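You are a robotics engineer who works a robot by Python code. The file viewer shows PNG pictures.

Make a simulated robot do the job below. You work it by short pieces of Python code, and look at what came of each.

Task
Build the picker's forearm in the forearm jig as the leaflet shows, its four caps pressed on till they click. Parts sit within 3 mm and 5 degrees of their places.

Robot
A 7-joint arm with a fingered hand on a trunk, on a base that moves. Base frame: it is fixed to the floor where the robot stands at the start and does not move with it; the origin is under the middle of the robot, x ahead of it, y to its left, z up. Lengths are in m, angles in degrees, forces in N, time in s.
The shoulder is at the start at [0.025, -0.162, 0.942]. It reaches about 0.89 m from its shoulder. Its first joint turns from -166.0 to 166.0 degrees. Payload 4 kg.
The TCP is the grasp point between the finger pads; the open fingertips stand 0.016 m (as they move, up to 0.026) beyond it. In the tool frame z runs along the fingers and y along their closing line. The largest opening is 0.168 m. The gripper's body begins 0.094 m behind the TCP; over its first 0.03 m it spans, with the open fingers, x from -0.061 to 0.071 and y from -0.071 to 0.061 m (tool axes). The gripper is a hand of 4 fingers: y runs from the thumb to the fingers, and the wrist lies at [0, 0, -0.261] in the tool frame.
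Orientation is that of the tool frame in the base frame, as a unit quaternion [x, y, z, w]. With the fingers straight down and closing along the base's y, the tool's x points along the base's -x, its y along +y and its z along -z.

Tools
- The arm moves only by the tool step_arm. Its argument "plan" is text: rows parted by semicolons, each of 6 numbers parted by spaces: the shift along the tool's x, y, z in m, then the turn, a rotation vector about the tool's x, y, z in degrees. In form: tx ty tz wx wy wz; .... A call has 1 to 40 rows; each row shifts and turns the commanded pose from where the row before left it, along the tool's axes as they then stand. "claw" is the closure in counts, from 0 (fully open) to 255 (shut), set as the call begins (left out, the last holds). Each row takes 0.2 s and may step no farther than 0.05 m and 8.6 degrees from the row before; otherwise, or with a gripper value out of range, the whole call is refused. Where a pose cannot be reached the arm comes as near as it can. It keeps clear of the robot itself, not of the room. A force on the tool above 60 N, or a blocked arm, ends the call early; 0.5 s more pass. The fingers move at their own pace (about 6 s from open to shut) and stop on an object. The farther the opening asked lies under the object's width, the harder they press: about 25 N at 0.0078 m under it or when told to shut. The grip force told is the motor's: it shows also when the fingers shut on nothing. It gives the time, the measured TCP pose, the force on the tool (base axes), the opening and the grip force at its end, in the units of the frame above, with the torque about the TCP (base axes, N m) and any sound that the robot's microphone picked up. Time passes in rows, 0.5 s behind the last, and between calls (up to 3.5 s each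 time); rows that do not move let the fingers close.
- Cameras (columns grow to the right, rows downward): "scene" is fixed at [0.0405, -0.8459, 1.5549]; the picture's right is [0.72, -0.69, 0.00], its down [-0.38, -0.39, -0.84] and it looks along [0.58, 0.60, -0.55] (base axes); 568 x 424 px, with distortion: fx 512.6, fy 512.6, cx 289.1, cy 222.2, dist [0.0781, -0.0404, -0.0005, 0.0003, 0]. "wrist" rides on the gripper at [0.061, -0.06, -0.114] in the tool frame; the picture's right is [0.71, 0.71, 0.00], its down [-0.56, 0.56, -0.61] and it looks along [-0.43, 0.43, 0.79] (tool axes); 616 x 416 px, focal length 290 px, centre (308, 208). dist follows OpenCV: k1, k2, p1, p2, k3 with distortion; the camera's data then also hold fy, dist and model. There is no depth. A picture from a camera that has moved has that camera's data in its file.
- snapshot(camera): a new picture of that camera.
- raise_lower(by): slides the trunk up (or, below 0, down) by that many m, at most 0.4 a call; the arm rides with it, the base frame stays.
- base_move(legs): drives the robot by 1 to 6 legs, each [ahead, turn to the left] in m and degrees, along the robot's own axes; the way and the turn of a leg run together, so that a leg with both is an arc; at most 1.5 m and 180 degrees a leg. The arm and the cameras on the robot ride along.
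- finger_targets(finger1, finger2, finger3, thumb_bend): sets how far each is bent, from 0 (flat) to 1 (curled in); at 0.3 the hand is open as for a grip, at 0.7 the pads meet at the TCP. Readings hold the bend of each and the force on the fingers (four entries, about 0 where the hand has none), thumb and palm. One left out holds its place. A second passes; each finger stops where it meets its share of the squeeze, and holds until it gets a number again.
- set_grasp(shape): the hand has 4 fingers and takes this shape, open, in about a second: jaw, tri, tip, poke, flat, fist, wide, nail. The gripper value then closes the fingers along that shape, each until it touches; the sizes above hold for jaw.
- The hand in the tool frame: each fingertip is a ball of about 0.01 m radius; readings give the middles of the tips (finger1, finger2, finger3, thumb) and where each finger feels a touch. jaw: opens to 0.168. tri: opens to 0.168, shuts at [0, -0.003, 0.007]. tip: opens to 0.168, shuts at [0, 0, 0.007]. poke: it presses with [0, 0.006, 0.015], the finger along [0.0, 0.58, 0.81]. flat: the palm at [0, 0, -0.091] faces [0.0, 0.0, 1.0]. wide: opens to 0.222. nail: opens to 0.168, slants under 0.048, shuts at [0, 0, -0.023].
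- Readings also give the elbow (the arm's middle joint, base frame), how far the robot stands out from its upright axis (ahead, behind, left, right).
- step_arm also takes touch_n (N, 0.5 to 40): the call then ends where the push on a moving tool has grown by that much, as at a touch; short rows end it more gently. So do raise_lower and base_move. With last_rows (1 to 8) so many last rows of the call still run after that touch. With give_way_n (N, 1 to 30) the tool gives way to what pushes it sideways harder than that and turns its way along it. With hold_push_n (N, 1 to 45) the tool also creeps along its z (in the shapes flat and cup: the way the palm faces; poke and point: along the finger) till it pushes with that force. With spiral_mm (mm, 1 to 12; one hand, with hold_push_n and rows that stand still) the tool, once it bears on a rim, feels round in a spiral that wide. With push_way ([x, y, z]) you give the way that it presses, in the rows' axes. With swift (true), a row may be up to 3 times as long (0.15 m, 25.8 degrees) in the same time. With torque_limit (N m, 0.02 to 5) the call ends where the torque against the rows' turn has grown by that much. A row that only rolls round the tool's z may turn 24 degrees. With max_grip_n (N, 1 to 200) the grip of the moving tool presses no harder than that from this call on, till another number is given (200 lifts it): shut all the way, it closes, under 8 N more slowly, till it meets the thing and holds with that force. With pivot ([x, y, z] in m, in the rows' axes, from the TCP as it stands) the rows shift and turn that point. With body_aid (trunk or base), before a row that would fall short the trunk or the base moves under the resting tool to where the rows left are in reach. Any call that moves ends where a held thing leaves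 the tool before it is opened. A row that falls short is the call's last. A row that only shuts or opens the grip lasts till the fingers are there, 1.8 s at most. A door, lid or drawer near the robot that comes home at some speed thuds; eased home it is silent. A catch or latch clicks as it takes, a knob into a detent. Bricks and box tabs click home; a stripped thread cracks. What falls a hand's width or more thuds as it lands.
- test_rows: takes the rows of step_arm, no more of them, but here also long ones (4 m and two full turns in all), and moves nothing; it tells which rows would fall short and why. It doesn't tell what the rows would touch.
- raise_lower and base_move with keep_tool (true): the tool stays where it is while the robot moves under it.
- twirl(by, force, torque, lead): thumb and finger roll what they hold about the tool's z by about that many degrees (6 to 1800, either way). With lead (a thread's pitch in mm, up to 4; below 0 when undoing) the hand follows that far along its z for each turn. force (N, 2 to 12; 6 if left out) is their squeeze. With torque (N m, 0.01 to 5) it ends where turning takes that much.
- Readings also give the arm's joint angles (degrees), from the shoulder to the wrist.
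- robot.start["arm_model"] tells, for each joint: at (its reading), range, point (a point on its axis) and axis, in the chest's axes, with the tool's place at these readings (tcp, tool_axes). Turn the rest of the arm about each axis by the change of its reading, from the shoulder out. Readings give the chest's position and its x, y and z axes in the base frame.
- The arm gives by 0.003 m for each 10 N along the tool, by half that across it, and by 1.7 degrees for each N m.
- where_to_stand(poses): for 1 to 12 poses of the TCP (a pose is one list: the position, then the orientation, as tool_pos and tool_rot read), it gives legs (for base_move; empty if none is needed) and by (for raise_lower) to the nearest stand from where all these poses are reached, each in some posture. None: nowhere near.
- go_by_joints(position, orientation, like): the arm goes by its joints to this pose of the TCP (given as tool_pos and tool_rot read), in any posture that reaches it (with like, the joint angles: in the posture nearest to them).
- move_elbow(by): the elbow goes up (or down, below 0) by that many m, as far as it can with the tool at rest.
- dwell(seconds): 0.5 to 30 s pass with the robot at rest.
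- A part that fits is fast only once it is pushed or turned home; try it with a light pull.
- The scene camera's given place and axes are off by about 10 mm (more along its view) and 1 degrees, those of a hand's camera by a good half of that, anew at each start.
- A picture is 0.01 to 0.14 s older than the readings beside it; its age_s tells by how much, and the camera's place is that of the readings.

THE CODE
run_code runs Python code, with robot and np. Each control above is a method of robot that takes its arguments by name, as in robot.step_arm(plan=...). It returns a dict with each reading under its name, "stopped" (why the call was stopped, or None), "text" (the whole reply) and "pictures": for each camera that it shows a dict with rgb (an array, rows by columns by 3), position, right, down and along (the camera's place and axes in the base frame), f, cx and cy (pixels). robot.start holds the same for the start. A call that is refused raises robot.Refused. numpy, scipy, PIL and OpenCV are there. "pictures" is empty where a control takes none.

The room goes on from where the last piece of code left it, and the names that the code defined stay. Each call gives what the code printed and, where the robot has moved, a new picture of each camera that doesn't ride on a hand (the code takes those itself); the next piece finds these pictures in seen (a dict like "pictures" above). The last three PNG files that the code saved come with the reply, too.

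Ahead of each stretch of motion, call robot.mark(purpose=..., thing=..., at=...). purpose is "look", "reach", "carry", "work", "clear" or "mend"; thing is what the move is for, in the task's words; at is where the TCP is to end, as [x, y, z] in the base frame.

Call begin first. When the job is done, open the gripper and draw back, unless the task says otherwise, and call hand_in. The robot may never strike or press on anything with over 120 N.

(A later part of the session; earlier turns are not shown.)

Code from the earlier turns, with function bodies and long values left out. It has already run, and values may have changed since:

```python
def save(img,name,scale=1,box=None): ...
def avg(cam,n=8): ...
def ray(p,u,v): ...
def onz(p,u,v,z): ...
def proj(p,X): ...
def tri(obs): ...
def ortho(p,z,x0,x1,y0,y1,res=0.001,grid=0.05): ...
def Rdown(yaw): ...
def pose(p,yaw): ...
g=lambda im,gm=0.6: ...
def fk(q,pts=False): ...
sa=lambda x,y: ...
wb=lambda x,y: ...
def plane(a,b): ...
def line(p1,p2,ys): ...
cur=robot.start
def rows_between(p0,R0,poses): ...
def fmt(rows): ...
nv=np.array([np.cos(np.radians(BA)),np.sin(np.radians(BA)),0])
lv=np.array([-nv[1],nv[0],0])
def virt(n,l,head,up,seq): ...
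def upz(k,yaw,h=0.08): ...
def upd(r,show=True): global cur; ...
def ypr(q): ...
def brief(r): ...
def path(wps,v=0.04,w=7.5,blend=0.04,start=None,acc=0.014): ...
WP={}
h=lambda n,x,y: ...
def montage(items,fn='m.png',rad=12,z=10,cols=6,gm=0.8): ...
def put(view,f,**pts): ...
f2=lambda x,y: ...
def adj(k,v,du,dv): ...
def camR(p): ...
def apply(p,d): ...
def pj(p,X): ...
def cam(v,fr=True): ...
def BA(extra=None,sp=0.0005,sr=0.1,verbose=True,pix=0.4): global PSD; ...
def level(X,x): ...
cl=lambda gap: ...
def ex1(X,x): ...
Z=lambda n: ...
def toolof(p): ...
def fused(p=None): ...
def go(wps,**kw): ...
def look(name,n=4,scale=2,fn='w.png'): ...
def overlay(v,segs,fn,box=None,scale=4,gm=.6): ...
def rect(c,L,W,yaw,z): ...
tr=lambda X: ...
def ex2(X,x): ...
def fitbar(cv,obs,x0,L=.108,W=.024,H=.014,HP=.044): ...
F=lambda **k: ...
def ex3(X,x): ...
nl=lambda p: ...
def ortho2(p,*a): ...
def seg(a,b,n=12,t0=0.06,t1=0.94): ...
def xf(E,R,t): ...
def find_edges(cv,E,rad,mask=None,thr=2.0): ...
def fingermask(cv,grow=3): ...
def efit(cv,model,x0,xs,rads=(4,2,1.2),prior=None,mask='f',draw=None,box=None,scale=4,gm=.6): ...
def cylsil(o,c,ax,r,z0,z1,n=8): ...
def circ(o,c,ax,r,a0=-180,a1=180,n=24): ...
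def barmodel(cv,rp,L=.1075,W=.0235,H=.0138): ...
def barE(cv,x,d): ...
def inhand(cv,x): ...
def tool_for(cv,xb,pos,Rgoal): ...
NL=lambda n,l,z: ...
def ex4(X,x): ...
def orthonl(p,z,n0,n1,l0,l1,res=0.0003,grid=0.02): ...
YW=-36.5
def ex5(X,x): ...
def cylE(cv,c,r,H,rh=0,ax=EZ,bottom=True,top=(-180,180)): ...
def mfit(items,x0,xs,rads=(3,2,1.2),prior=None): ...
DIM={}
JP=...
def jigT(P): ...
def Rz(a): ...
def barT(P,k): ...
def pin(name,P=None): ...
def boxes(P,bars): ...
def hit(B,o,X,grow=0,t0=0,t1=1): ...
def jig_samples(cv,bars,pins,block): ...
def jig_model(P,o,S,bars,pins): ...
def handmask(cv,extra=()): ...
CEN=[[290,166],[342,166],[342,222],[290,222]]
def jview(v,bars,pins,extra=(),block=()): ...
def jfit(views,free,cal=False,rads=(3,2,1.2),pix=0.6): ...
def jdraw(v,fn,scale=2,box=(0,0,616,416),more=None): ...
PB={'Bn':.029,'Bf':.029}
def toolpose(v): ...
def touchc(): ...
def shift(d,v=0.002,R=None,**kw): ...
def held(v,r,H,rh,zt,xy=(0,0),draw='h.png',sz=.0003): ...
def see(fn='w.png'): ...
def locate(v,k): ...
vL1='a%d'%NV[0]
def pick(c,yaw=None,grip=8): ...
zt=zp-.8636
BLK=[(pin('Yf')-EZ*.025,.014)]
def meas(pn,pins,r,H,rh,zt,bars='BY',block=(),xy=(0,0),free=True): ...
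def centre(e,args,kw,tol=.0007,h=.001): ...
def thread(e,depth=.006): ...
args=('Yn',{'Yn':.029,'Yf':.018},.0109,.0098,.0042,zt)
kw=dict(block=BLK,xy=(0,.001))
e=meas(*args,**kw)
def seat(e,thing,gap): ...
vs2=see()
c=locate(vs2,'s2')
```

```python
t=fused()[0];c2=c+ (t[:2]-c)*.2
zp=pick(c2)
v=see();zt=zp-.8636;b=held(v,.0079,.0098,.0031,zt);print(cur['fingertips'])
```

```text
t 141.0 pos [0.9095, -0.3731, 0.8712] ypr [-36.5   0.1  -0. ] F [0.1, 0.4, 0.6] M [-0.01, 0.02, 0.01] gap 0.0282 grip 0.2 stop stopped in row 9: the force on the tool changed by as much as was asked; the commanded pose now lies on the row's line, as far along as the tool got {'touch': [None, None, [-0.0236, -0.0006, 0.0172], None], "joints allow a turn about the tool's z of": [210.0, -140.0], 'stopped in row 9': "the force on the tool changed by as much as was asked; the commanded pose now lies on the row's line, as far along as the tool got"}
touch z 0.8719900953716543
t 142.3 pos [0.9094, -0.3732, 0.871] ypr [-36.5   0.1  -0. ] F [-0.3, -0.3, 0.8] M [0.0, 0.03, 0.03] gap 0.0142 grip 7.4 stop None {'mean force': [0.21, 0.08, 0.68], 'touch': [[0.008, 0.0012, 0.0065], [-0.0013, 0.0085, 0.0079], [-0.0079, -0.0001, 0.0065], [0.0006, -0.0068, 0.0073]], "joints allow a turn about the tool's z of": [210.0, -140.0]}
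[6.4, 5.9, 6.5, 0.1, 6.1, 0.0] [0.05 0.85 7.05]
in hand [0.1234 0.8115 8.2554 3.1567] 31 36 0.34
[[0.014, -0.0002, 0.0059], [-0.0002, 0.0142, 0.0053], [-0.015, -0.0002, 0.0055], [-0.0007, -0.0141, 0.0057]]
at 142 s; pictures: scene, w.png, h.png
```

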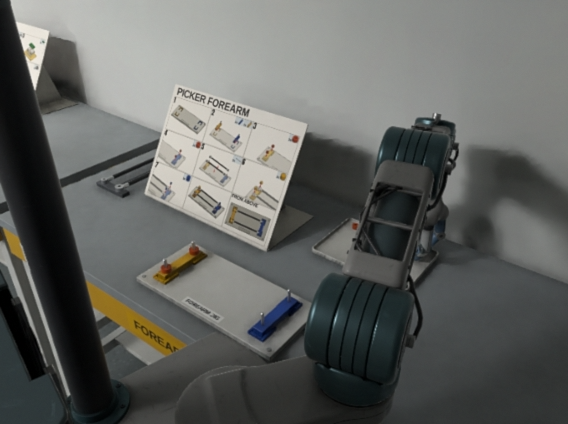

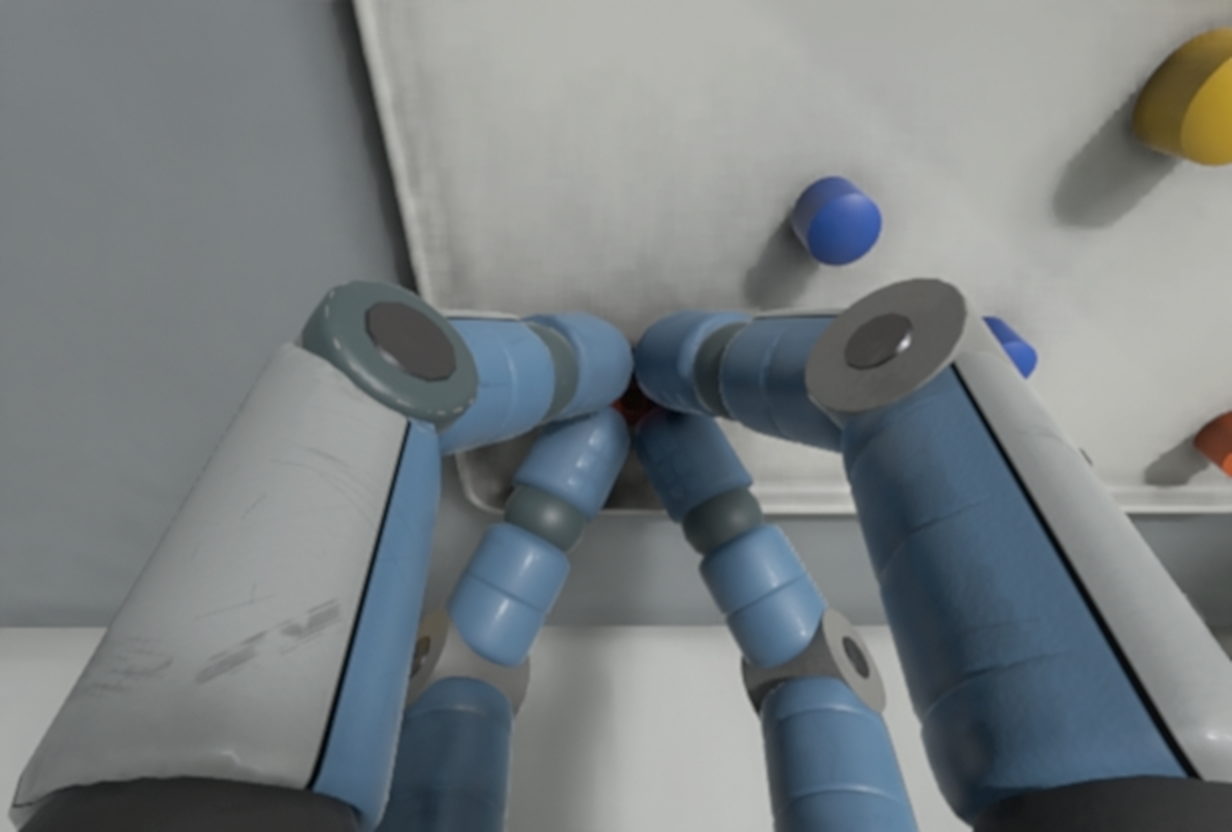

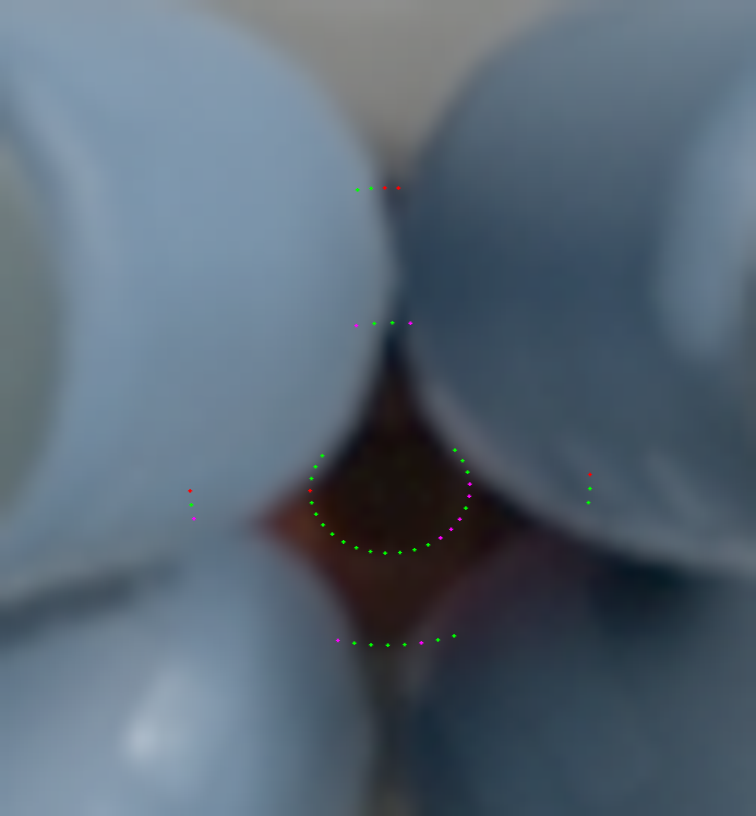

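```python
TC=[touchc()]
def meas2(pn,pins,H,zt,bars='BY',block=(),free=True,extra=()):
    v=see(None);jview(v,bars,pins,[CEN]+list(extra),block);k=pn[0];jfit([v],[k+'n',k+'l',k+'y'] if free else [])
    TC.append(touchc());xy=np.nanmean(TC,0)[:2]/1e3;t,R=toolpose(v);e=pin(pn)-(t+R.apply([*xy,zt+H]))
    print(v,'tool',WP[v]['tp'],'touch',TC[-1],xy*1e3,'bar',np.round([JP[k+'n']*1e3,JP[k+'l']*1e3,JP[k+'y']],2),'offset n,l,z mm',nl(e)*1e3);jdraw(v,'w.png');save(g(WP[v]['rgb'],.5),'h.png',10,(281,140,351,235));return e
TC.append(np.array([.12,.81,7]))
t,R=fused();tg=pin('Bn')+t-b+[0,0,.005]
robot.mark(purpose='carry',thing='small spacer',at=[tg[0],tg[1],0.896])
go([([t[0],t[1],.93],R),([tg[0]+.02,tg[1]-.01,.96],R),([tg[0],tg[1],.95],R),(tg,R)],v=0.035,acc=0.007,blend=0.04,extra=2)
print(tg,cur['joint angles'])
e=meas2('Bn',PB,.0098,zt)
```

```text
t 146.6 pos [0.5012, -0.3163, 0.9292] ypr [-36.5  -0.1   0.1] F [0.1, 0.2, 0.0] M [-0.03, 0.0, 0.03] gap 0.0128 grip 8.4 stop None {'mean force': [-0.03, -0.04, 0.18], 'touch': [[0.008, 0.0012, 0.0082], [-0.0005, 0.0077, 0.0079], [-0.0074, -0.0006, 0.0074], [0.0016, -0.0063, 0.008]], "joints allow a turn about the tool's z of": [160.0, -190.0]}
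[ 0.5011 -0.3175  0.9308] [38.9, -118.1, 9.9, 122.1, 0.2, 47.9, 17.9]
a29 86 79 [-0.42  0.16  0.31 -0.01 -0.03 -0.01]
a29 tool [ 0.5018 -0.316   0.9297] touch [0.3   0.7   7.875] [0.1567 0.7867] bar [ 0.55 -0.04 -0.37] offset n,l,z mm [-1.1157 -0.5909 -3.7722]
at 147 s; pictures: scene, w.png, h.png
```

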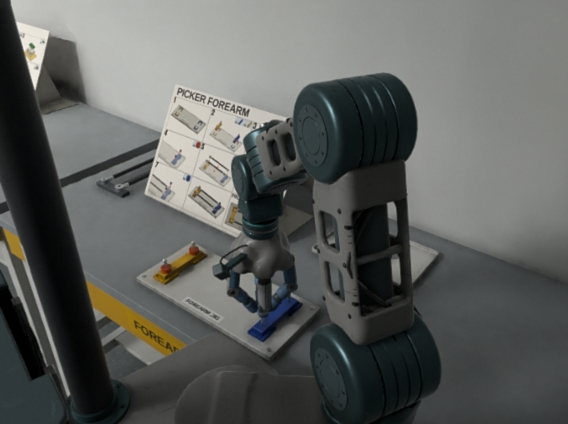

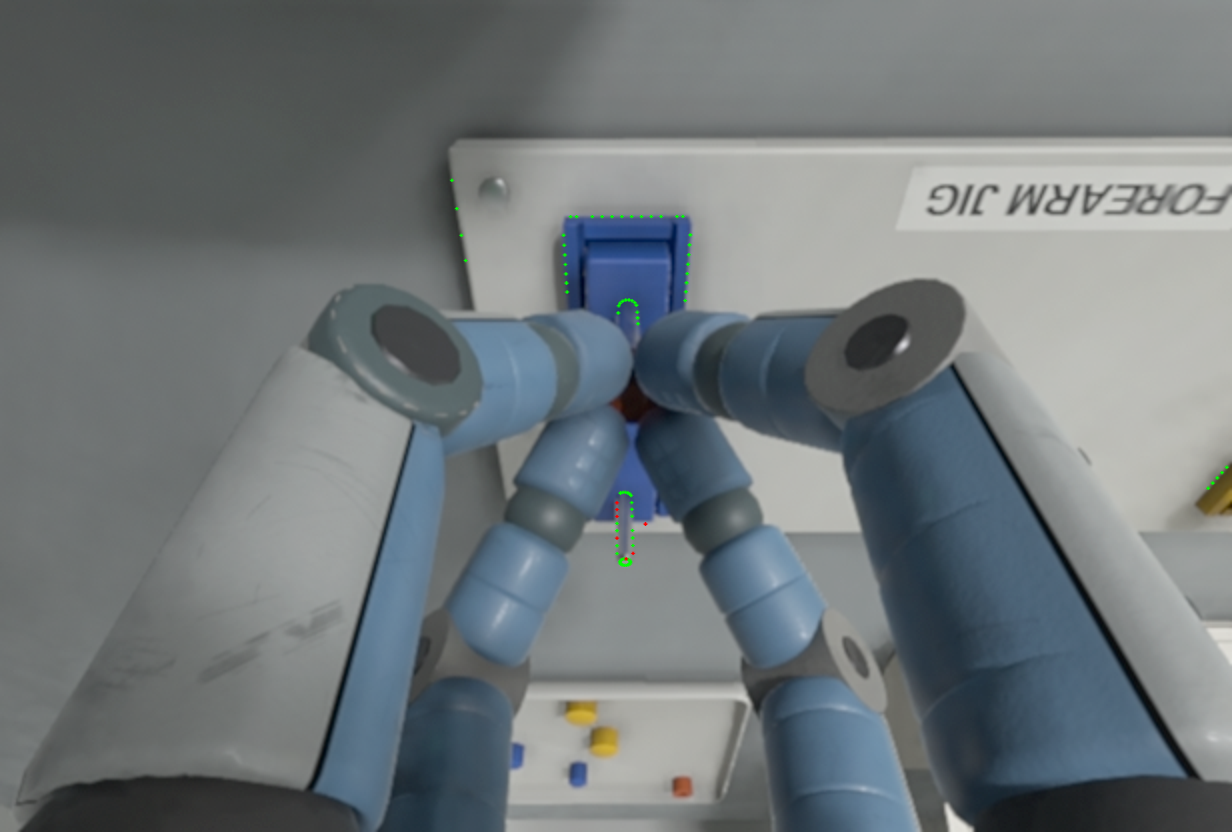

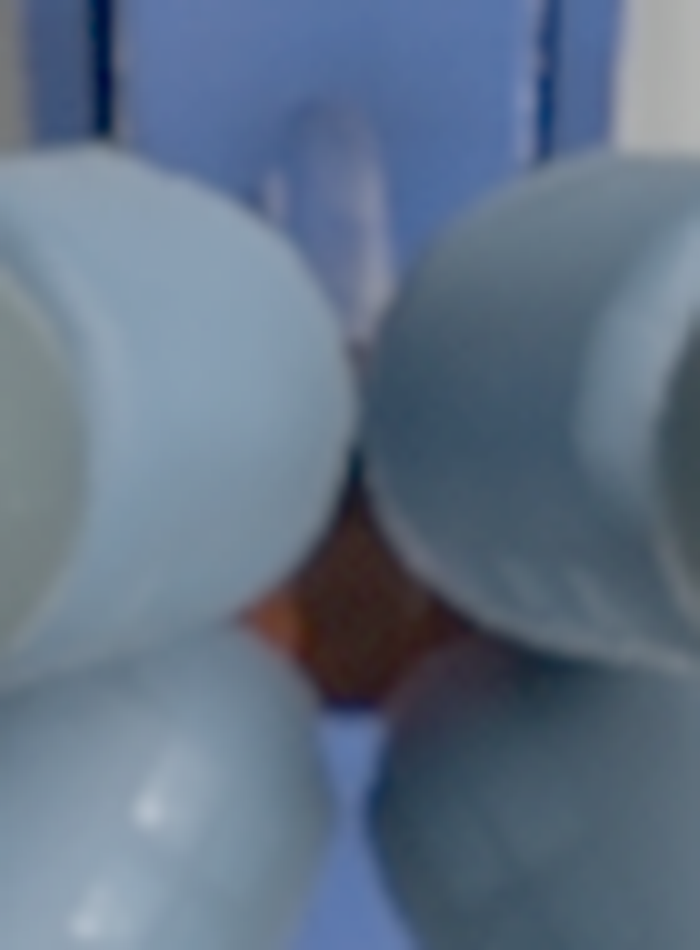

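```python
def thread(e,depth=.006,gain=.8,tn=4):
    t,R=fused();tg=t+[e[0]*gain,e[1]*gain,0]
    go([(tg+[0,0,min(-.0005,e[2]*.6)],R),(tg+[0,0,e[2]-depth],R)],v=0.0008,blend=0.0005,touch_n=tn,test=False)
thread(e);e=meas2('Bn',PB,.0098,zt)
```

```text
t 149.8 pos [0.4999, -0.3178, 0.9197] ypr [-36.5  -0.1   0.1] F [0.4, -0.6, 0.0] M [-0.05, -0.01, 0.0] gap 0.0115 grip 8.2 stop stopped in row 13: the force on the tool changed by as much as was asked; the commanded pose now lies on the row's line, as far along as the tool got {"joints allow a turn about the tool's z of": [160.0, -190.0], 'stopped in row 13': "the force on the tool changed by as much as was asked; the commanded pose now lies on the row's line, as far along as the tool got"}
a30 81 76 [-0.2   1.01  0.07 -0.06 -0.03 -0.01]
Traceback (most recent call last):
  File "code67", line 5, in <module>
    thread(e);e=meas2('Bn',PB,.0098,zt)
                ~~~~~^^^^^^^^^^^^^^^^^^
  File "code66", line 5, in meas2
    TC.append(touchc());xy=np.nanmean(TC,0)[:2]/1e3;t,R=toolpose(v);e=pin(pn)-(t+R.apply([*xy,zt+H]))
              ~~~~~~^^
  File "code55", line 13, in touchc
    T=cur.get('touch');T=np.array([t if t is not None else [np.nan]*3 for t in T]);return np.array([(T[0,0]+T[2,0])/2,(T[1,1]+T[3,1])/2,np.nanmean(T[:,2])])*1e3
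                                                                               ^
TypeError: 'NoneType' object is not iterable
at 150 s; pictures: scene
```

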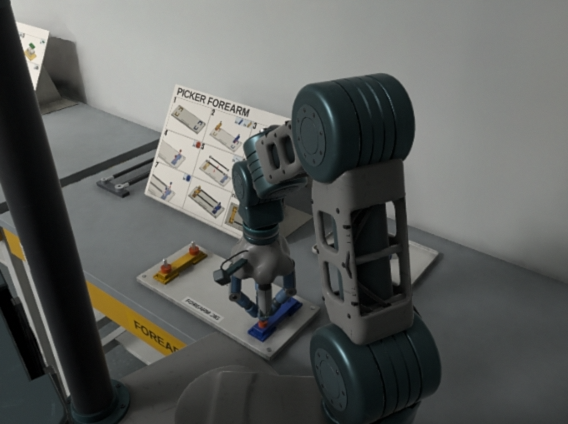

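```python
print(cur['text'])
save(g(WP['a30']['rgb'],.6),'w.png',5,(240,90,400,290))
save(g(avg('scene',8)['rgb'],.6),'c.png',12,(230,275,320,355))
```

```text
t: 149.8
tool_pos: [0.4999, -0.3178, 0.9197]
tool_rot: [0.313, 0.95, 0.001, 0.001]
ft_force: [0.4, -0.6, 0.0]
moment: [-0.05, -0.01, 0.0]
finger_gap: 0.0115
grip_force: 8.2
shape: jaw
bend: [0.7, 0.7, 0.7, 0.68]
finger forces: [0.1, 0.1, 0.1, 0.0, 0.0, 0.0]
fingertips: [[0.0107, -0.0002, 0.0051], [-0.0005, 0.0111, 0.0035], [-0.0109, -0.0005, 0.0054], [-0.0001, -0.0106, 0.0043]]
joint angles: [39.1, -118.3, 10.7, 123.2, 0.2, 46.0, 17.9]
elbow: [0.4253, -0.5391, 1.3533]
joints allow a turn about the tool's z of: [160.0, -190.0]
trunk travel left (down, up): [-0.587, 0.003]
robot x, y, heading: [0.2251, -0.4906, -7.8]
stands out: [0.311, 0.258, 0.268, 0.267]
chest position: [0.2259, -0.4888, 1.1041]
chest axes: [[0.9911, -0.133, 0.0], [0.133, 0.9911, -0.0001], [0.0001, 0.0001, 1.0]]
stopped in row 13: the force on the tool changed by as much as was asked; the commanded pose now lies on the row's line, as far along as the tool got
at 150 s; pictures: w.png, c.png
```

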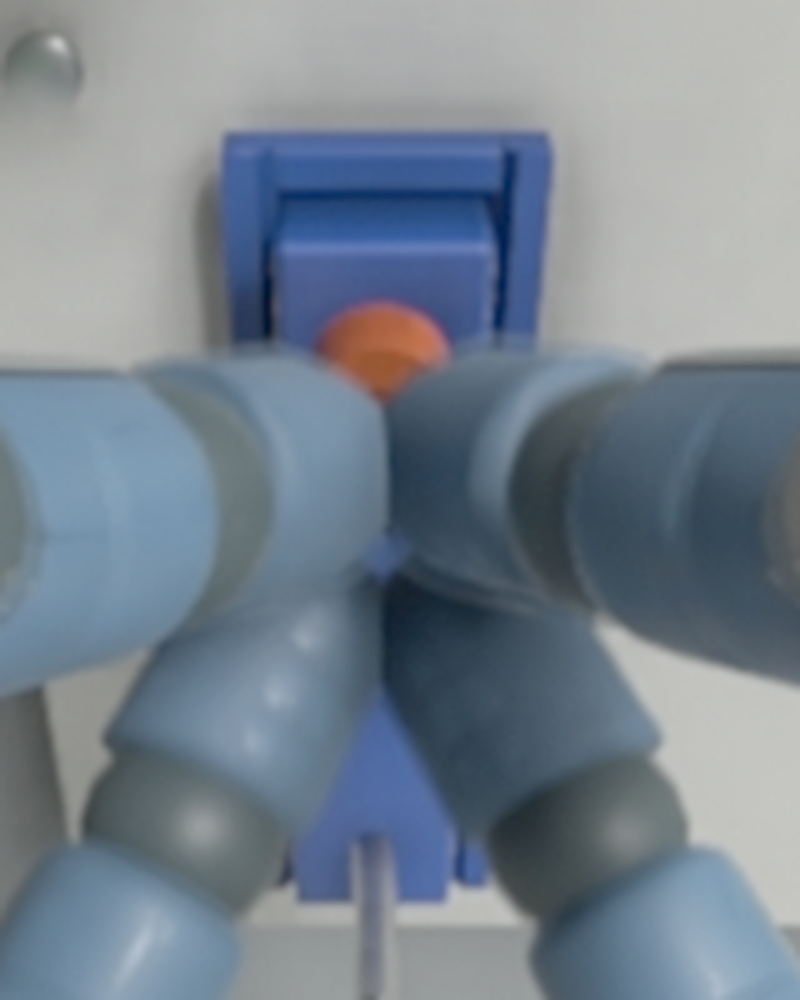

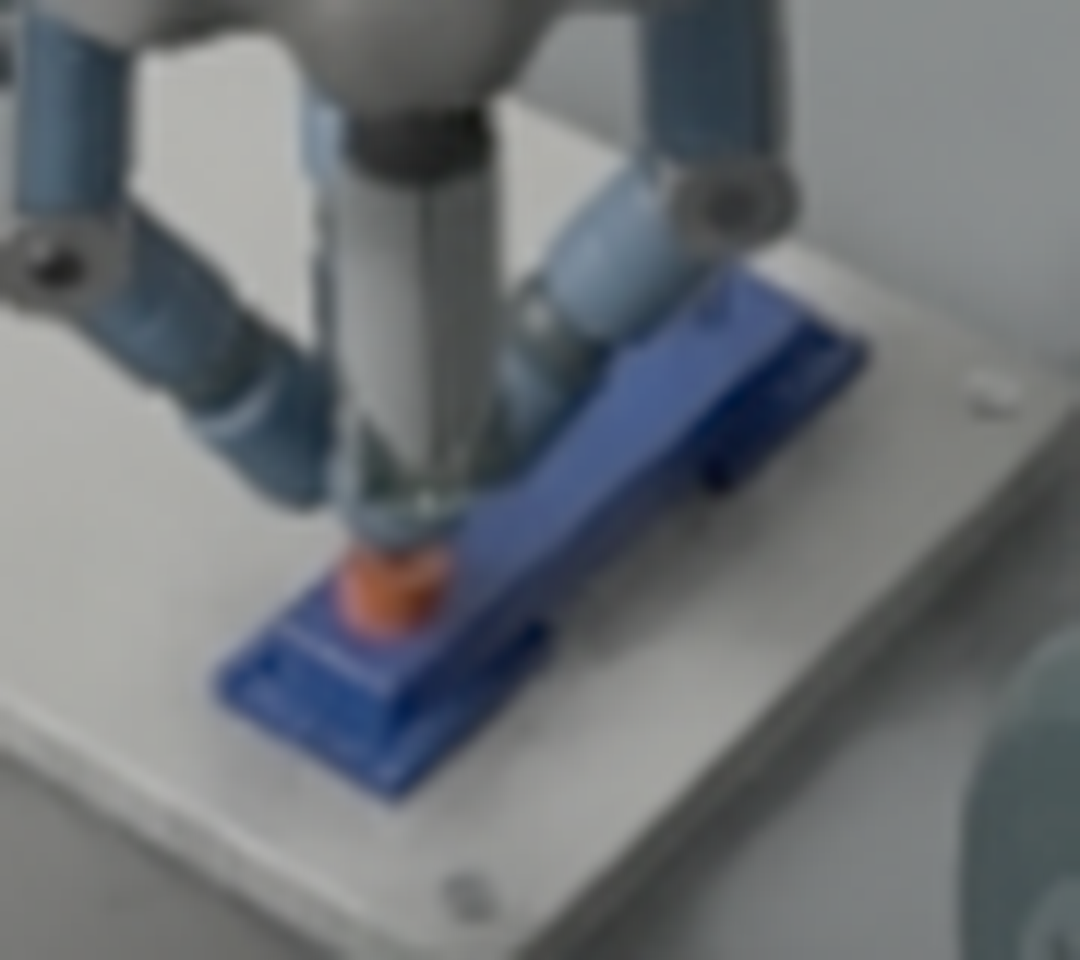

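```python
def touchc():
    T=cur.get('touch')
    if T is None: return np.full(3,np.nan)
    T=np.array([t if t is not None else [np.nan]*3 for t in T]);return np.array([(T[0,0]+T[2,0])/2,(T[1,1]+T[3,1])/2,np.nanmean(T[:,2])])*1e3
x,i=mfit([(cam(v),lambda cv,x:cylE(cv,x[:3],.0079,.0097,.003)) for v in(vL1,vs2,'a0','a5')],DIM['s1'][:3],[.001]*3);print(x,nl(x),i);DIM['s1']=np.r_[x,.0079,.0097,.003]
save(np.vstack([np.hstack([orthonl(cam(v),z,.84,.90,-.38,-.29,0.00015,.01) for z in(.8536,.860)]) for v in(vL1,vs2,'a0')]),'a.png')
save(np.vstack([np.hstack([orthonl(cam(v),z,.70,.76,l0,l0+.09,0.00015,.01) for z in(.8536,.860)]) for v,l0 in((vL1,-.38),(vL1,-.45),('a11',-.57))]),'b.png')
```

```text
[ 0.9049 -0.2105  0.8536] [ 0.8639 -0.3419  0.8536] (268, 238, 0.44)
Traceback (most recent call last):
  File "code69", line 8, in <module>
    save(np.vstack([np.hstack([orthonl(cam(v),z,.70,.76,l0,l0+.09,0.00015,.01) for z in(.8536,.860)]) for v,l0 in((vL1,-.38),(vL1,-.45),('a11',-.57))]),'b.png')
         ~~~~~~~~~^^^^^^^^^^^^^^^^^^^^^^^^^^^^^^^^^^^^^^^^^^^^^^^^^^^^^^^^^^^^^^^^^^^^^^^^^^^^^^^^^^^^^^^^^^^^^^^^^^^^^^^^^^^^^^^^^^^^^^^^^^^^^^^^^^^^^
ValueError: all the input array dimensions except for the concatenation axis must match exactly, but along dimension 1, the array at index 0 has size 1200 and the array at index 1 has size 1202
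at 150 s; pictures: a.png
```

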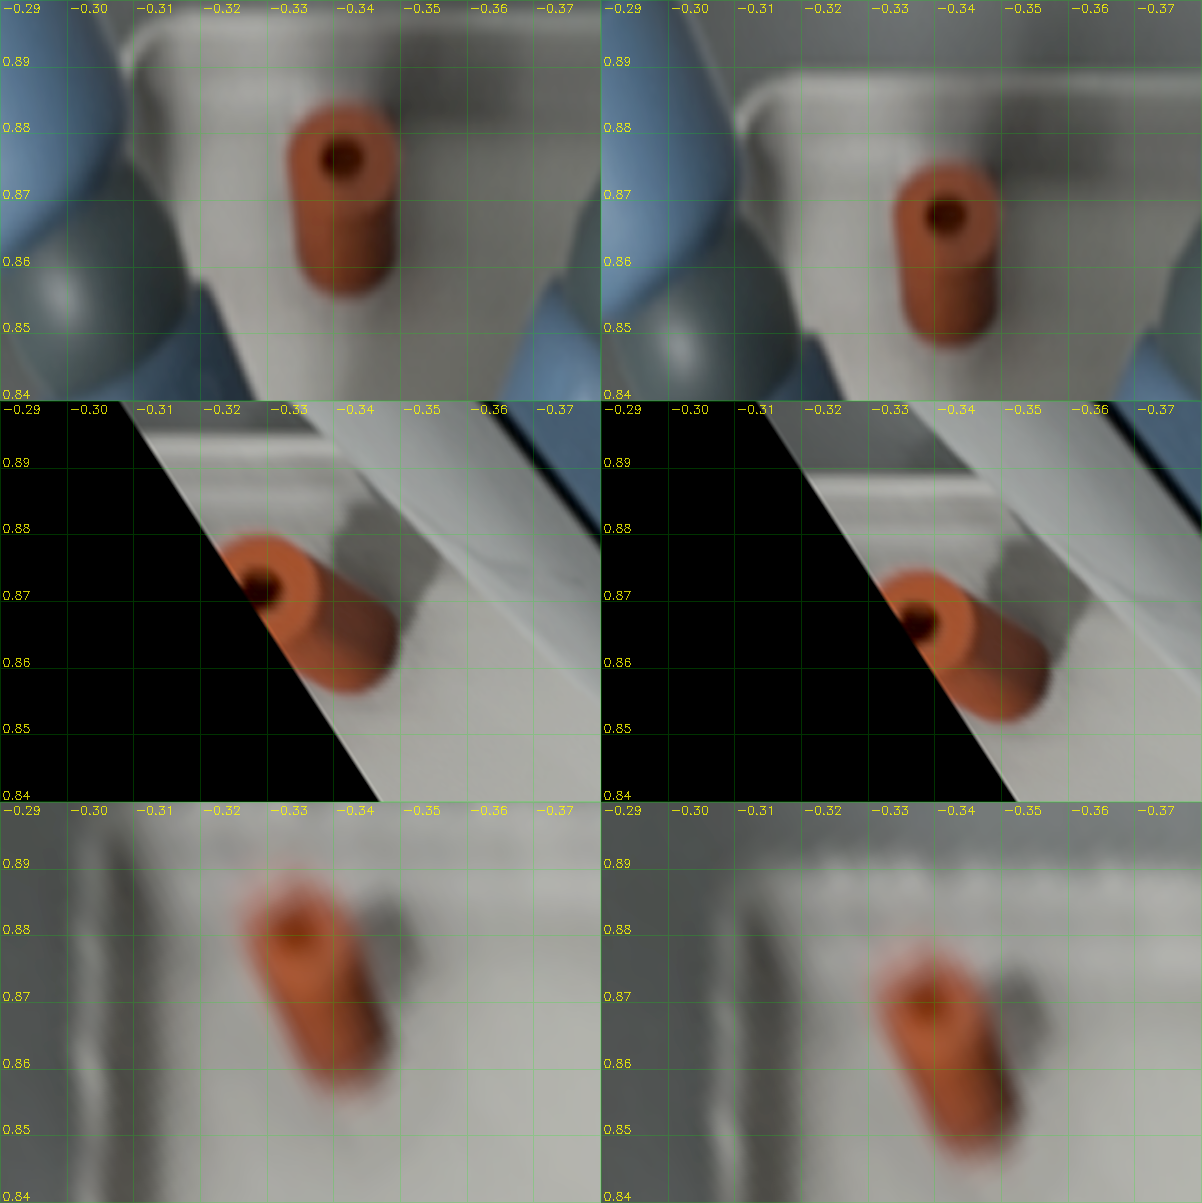

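```python
t,R=fused()
robot.mark(purpose='clear',thing='small spacer',at=[t[0],t[1],0.945])
go([([t[0],t[1],0.945],R)],v=0.015,acc=0.006,claw=cl(.026))
vB=see('a.png')
c=DIM['s1'][:3]-.006*nv-.0005*lv
robot.mark(purpose='reach',thing='small spacer',at=[c[0],c[1],0.872])
go([(NL(.60,-.38,.955),Rdown(YW)),([c[0],c[1],.925],Rdown(YW)),([c[0],c[1],.888],Rdown(YW))],v=0.035,acc=0.007,extra=2)
c=locate(see(),'s1');print(cur['fingertips'],cur['joint angles'])
```

```text
t 151.6 pos [0.5022, -0.318, 0.9469] ypr [-36.5  -0.1   0.1] F [0.0, -0.2, -0.2] M [0.0, 0.0, 0.02] gap 0.0256 grip 0.1 stop None {"joints allow a turn about the tool's z of": [160.0, -190.0]}
t 155.5 pos [0.8996, -0.2118, 0.8865] ypr [-36.5  -0.1   0.1] F [0.0, -0.1, -0.1] M [0.0, -0.01, -0.01] gap 0.0257 grip 0.1 stop None {'mean force': [0.4, 0.2, 0.16], "joints allow a turn about the tool's z of": [200.0, -150.0]}
s1 at [ 0.9047 -0.211 ] shift [-0.2621 -0.5215] 66 70 tool [ 0.899  -0.2116  0.8858]
[[0.0224, -0.0004, 0.0068], [-0.0003, 0.0218, 0.0069], [-0.0216, -0.0002, 0.0071], [-0.0003, -0.0218, 0.0066]] [-4.6, -36.5, 62.6, 43.6, 0.2, 73.6, -20.3]
at 156 s; pictures: scene, a.png, w.png, h.png
```

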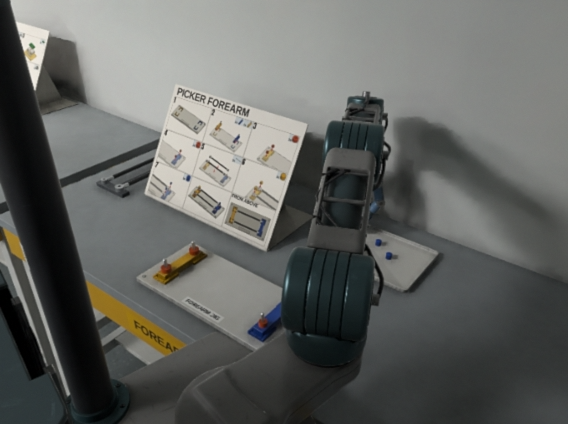

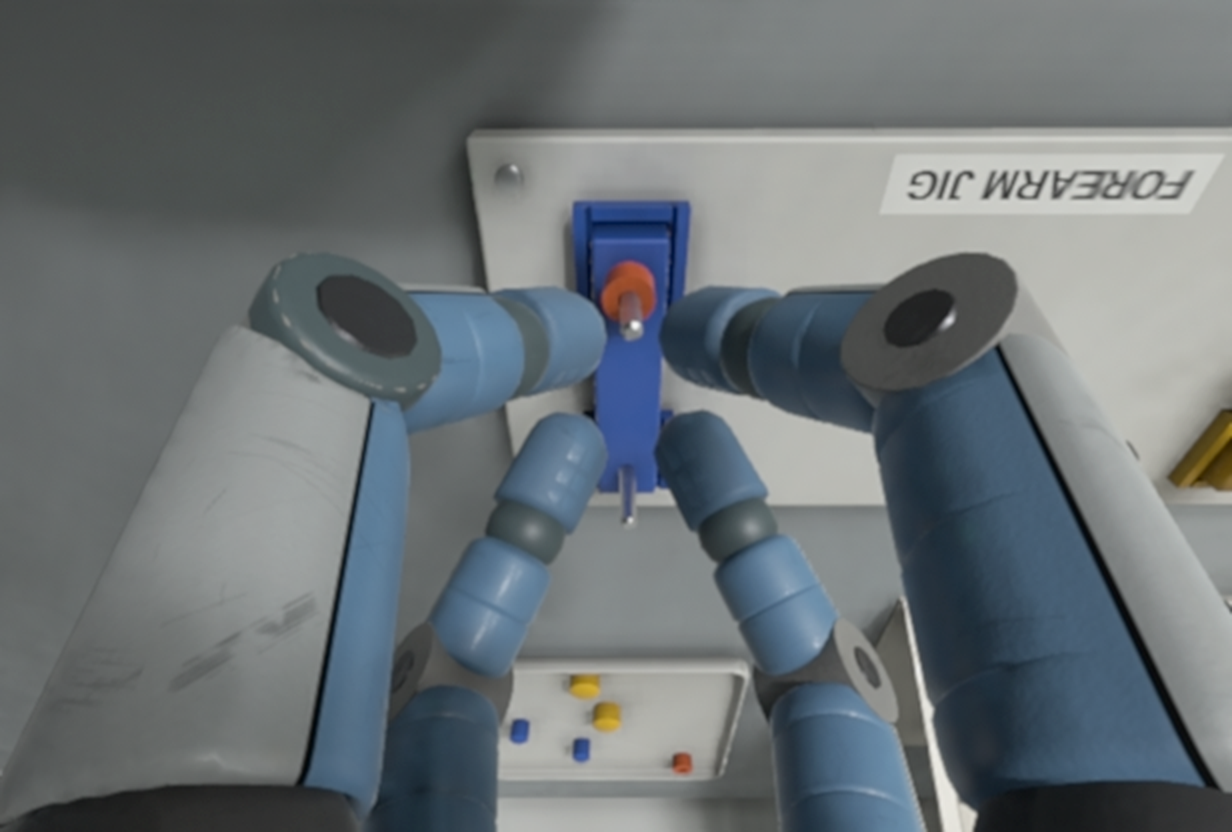

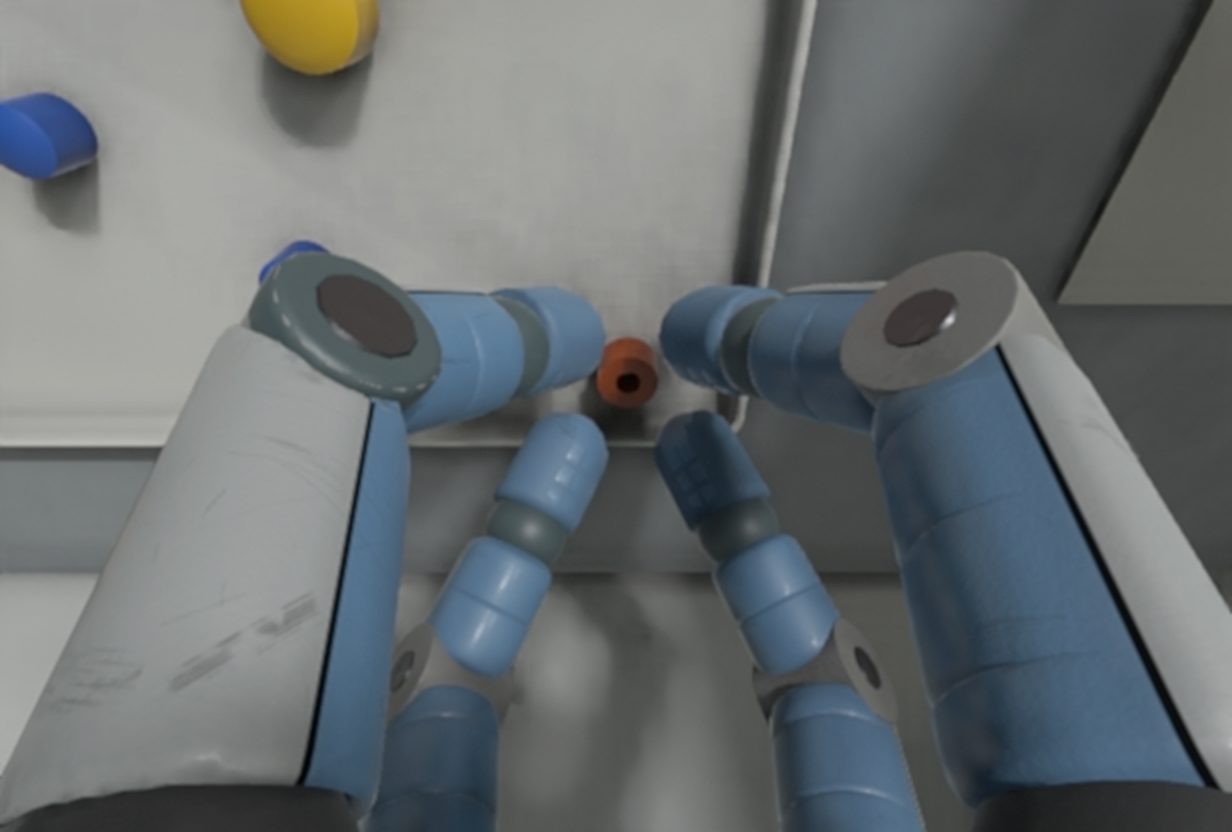

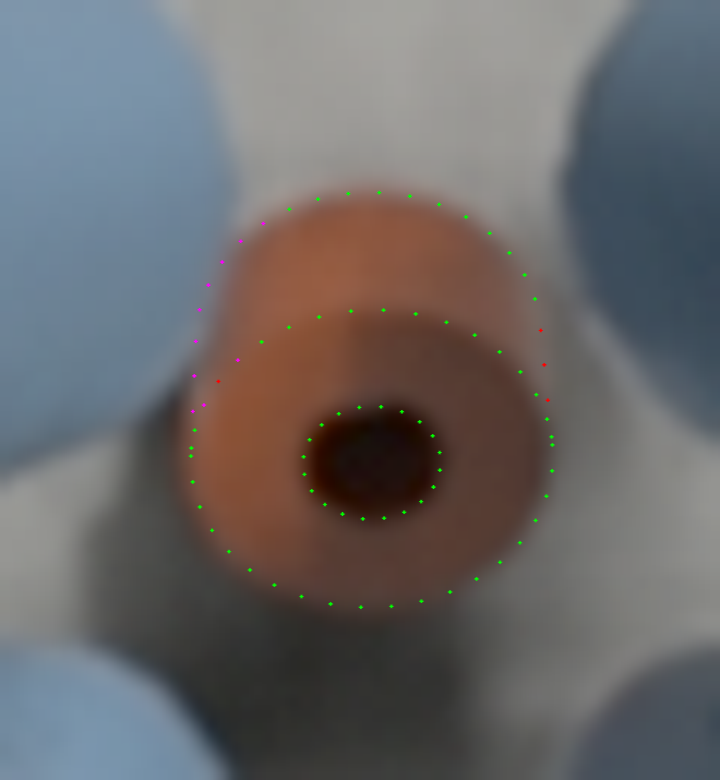

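```python
shift([0,0,-0.018],v=0.002,touch_n=2.5)
c=locate(see(),'s1');print(nl(np.r_[c,0]-fused()[0]))
```

```text
t 158.1 pos [0.8985, -0.2131, 0.8712] ypr [-36.5  -0.1   0.1] F [0.8, -0.7, -0.5] M [0.0, 0.02, -0.03] gap 0.0259 grip 0.0 stop stopped in row 10: the force on the tool changed by as much as was asked; the commanded pose now lies on the row's line, as far along as the tool got {'touch': [[0.0233, -0.0032, 0.0183], None, None, None], "joints allow a turn about the tool's z of": [200.0, -150.0], 'stopped in row 10': "the force on the tool changed by as much as was asked; the commanded pose now lies on the row's line, as far along as the tool got"}
s1 at [ 0.9043 -0.2113] shift [-0.6693 -0.8059] 63 76 tool [ 0.899  -0.2132  0.8716]
[ 0.0055  0.0011 -0.8716]
at 158 s; pictures: scene, w.png, h.png
```

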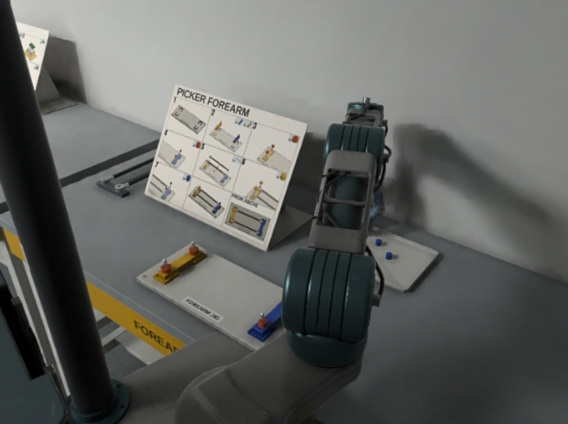

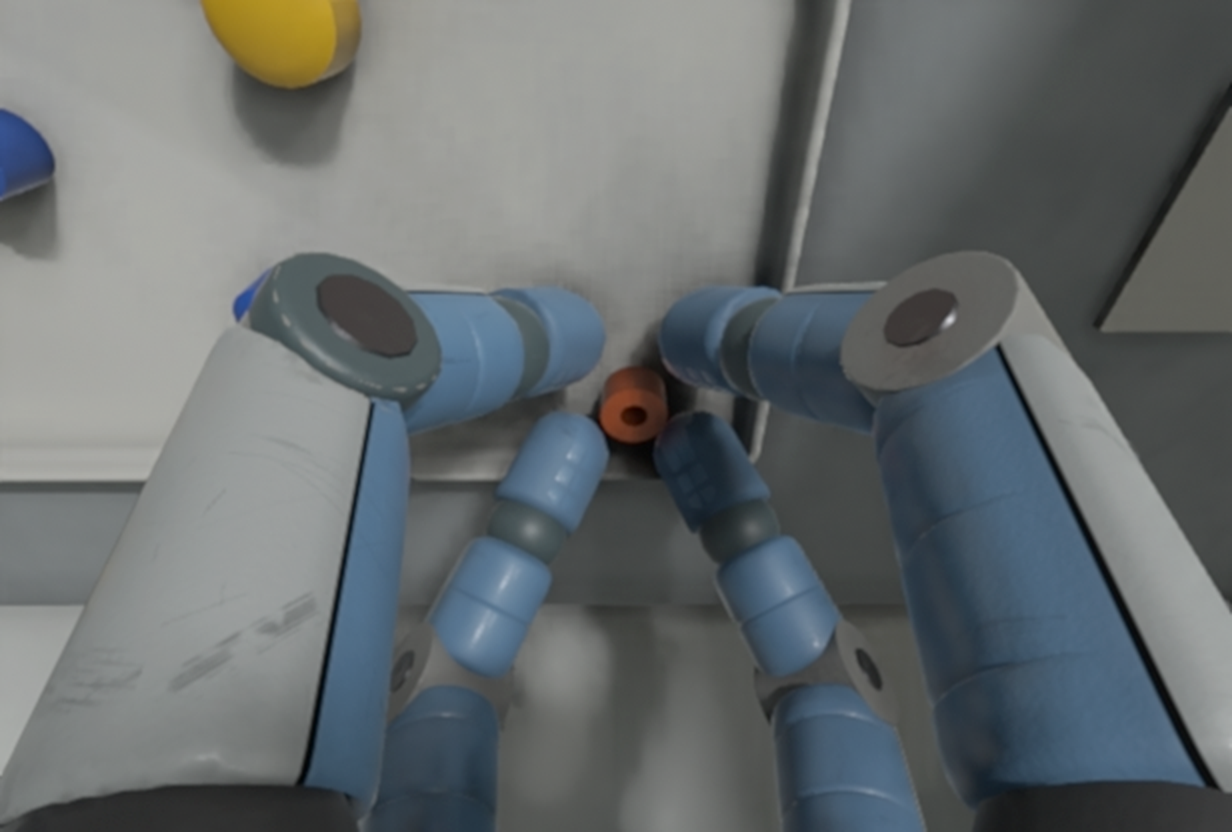

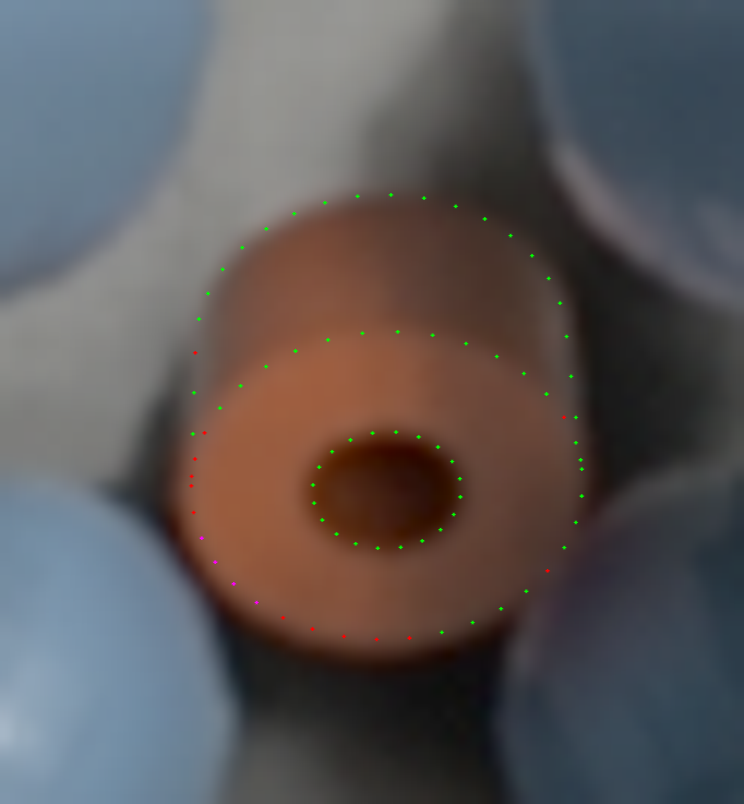

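```python
shift(0.003*nv+0.0007*lv,v=0.003,claw=cl(.0195))
v=see(None);print(nl(np.r_[c,0]-fused()[0]),cur['fingertips'])
shift(0.0015*nv-[0,0,.0008],v=0.003,claw=255,max_grip_n=5,extra=2)
v=see();zt=fused()[0][2]-.8636;print(zt,cur['finger forces'],touchc(),cur['fingertips']);b=held(v,.0079,.0098,.0031,zt)
```

```text
t 159.0 pos [0.9017, -0.2123, 0.872] ypr [-36.6  -0.1   0. ] F [0.5, -0.4, 1.1] M [-0.05, -0.02, -0.01] gap 0.0238 grip 5.2 stop None {'touch': [[0.0079, -0.0002, 0.008], None, [-0.0062, -0.0007, 0.0088], None], "joints allow a turn about the tool's z of": [200.0, -150.0]}
[ 0.003   0.0012 -0.8713] [[0.017, -0.0002, 0.0038], [0.0004, 0.0147, 0.0044], [-0.0149, -0.0009, 0.0051], [0.0003, -0.0186, 0.0052]]
t 159.7 pos [0.9024, -0.2115, 0.8713] ypr [-36.6  -0.1   0. ] F [-0.4, -0.6, 2.4] M [-0.03, -0.01, 0.01] gap 0.0211 grip 5.1 stop None {'mean force': [-0.15, 0.26, 1.98], 'touch': [[0.0071, -0.0003, 0.008], [-0.0001, 0.0061, 0.0083], [-0.0072, 0.0004, 0.0078], [-0.0002, -0.0093, 0.0076]], "joints allow a turn about the tool's z of": [200.0, -150.0]}
0.007800910164091124 [2.0, 0.9, 1.7, 0.0, 1.0, 0.0] [-0.05  -1.6    7.925] [[0.015, -0.0007, 0.0048], [0.0001, 0.015, 0.0043], [-0.0142, -0.0002, 0.0043], [0.0005, -0.0162, 0.0052]]
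in hand [ 0.5031 -1.2541  7.8063  3.1537] 29 33 0.27
at 160 s; pictures: scene, w.png, h.png
```

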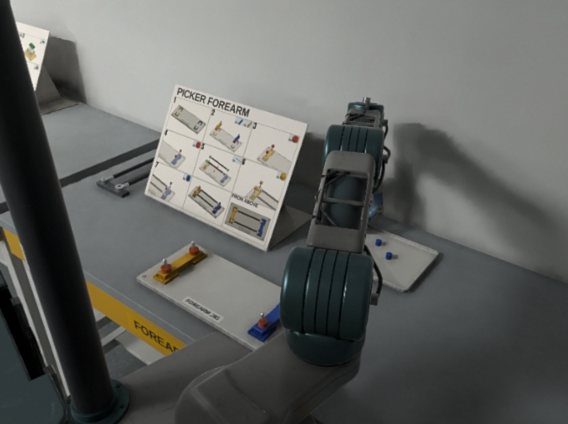

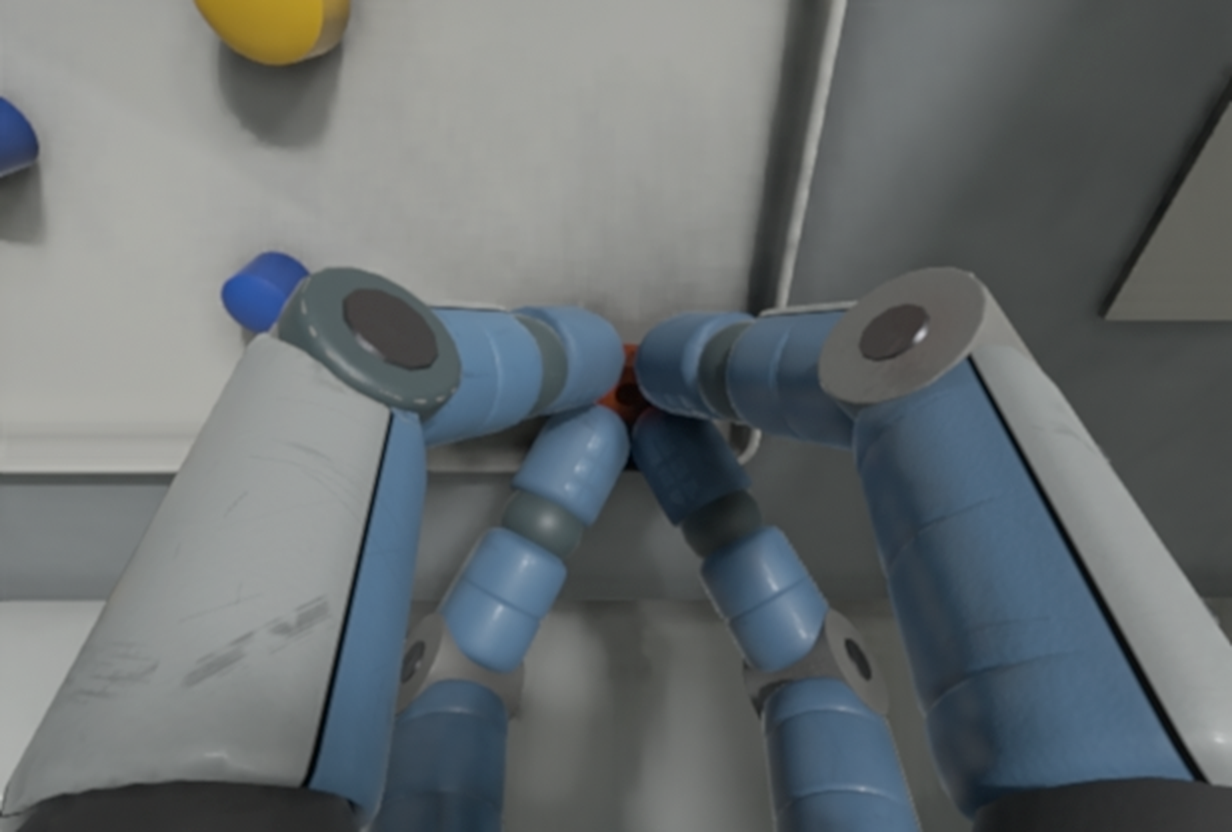

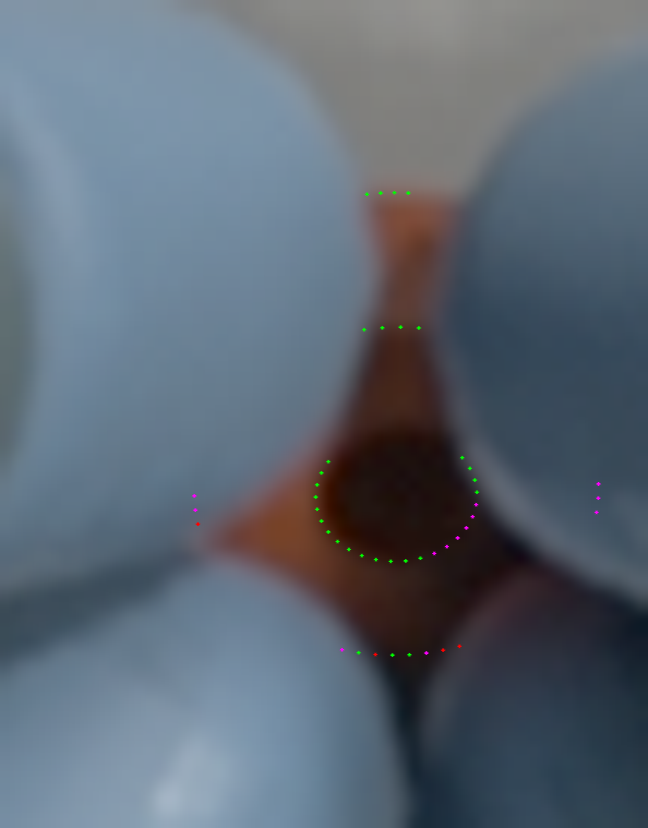

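```python
t,R=fused();tg=pin('Bf')+t-b+[0,0,.005]
robot.mark(purpose='carry',thing='small spacer',at=[tg[0],tg[1],0.896])
shift([-.002,0,0.012],v=0.005,acc=.003)
v=see();print(cur['finger forces'],touchc(),cur['fingertips']);b=held(v,.0079,.0098,.0031,zt,(0,-.001))
```

```text
t 160.7 pos [0.9018, -0.2133, 0.8819] ypr [-36.6  -0.2   0.2] F [-1.0, 0.1, 0.4] M [0.04, -0.01, 0.01] gap 0.0171 grip 0.0 stop stopped in row 4: the held thing left the tool; the commanded pose is now the measured one {"joints allow a turn about the tool's z of": [200.0, -150.0], 'stopped in row 4': 'the held thing left the tool; the commanded pose is now the measured one'}
[0.0, 0.0, 0.0, 0.0, 0.1, 0.0] [nan nan nan] [[0.0153, 0.0001, 0.0046], [0.0004, 0.0148, 0.0059], [-0.0156, -0.0002, 0.0054], [0.0, -0.0178, 0.0052]]
in hand [-0.5194 -2.3223  7.7795  3.5613] 20 30 0.36
at 161 s; pictures: scene, w.png, h.png
```

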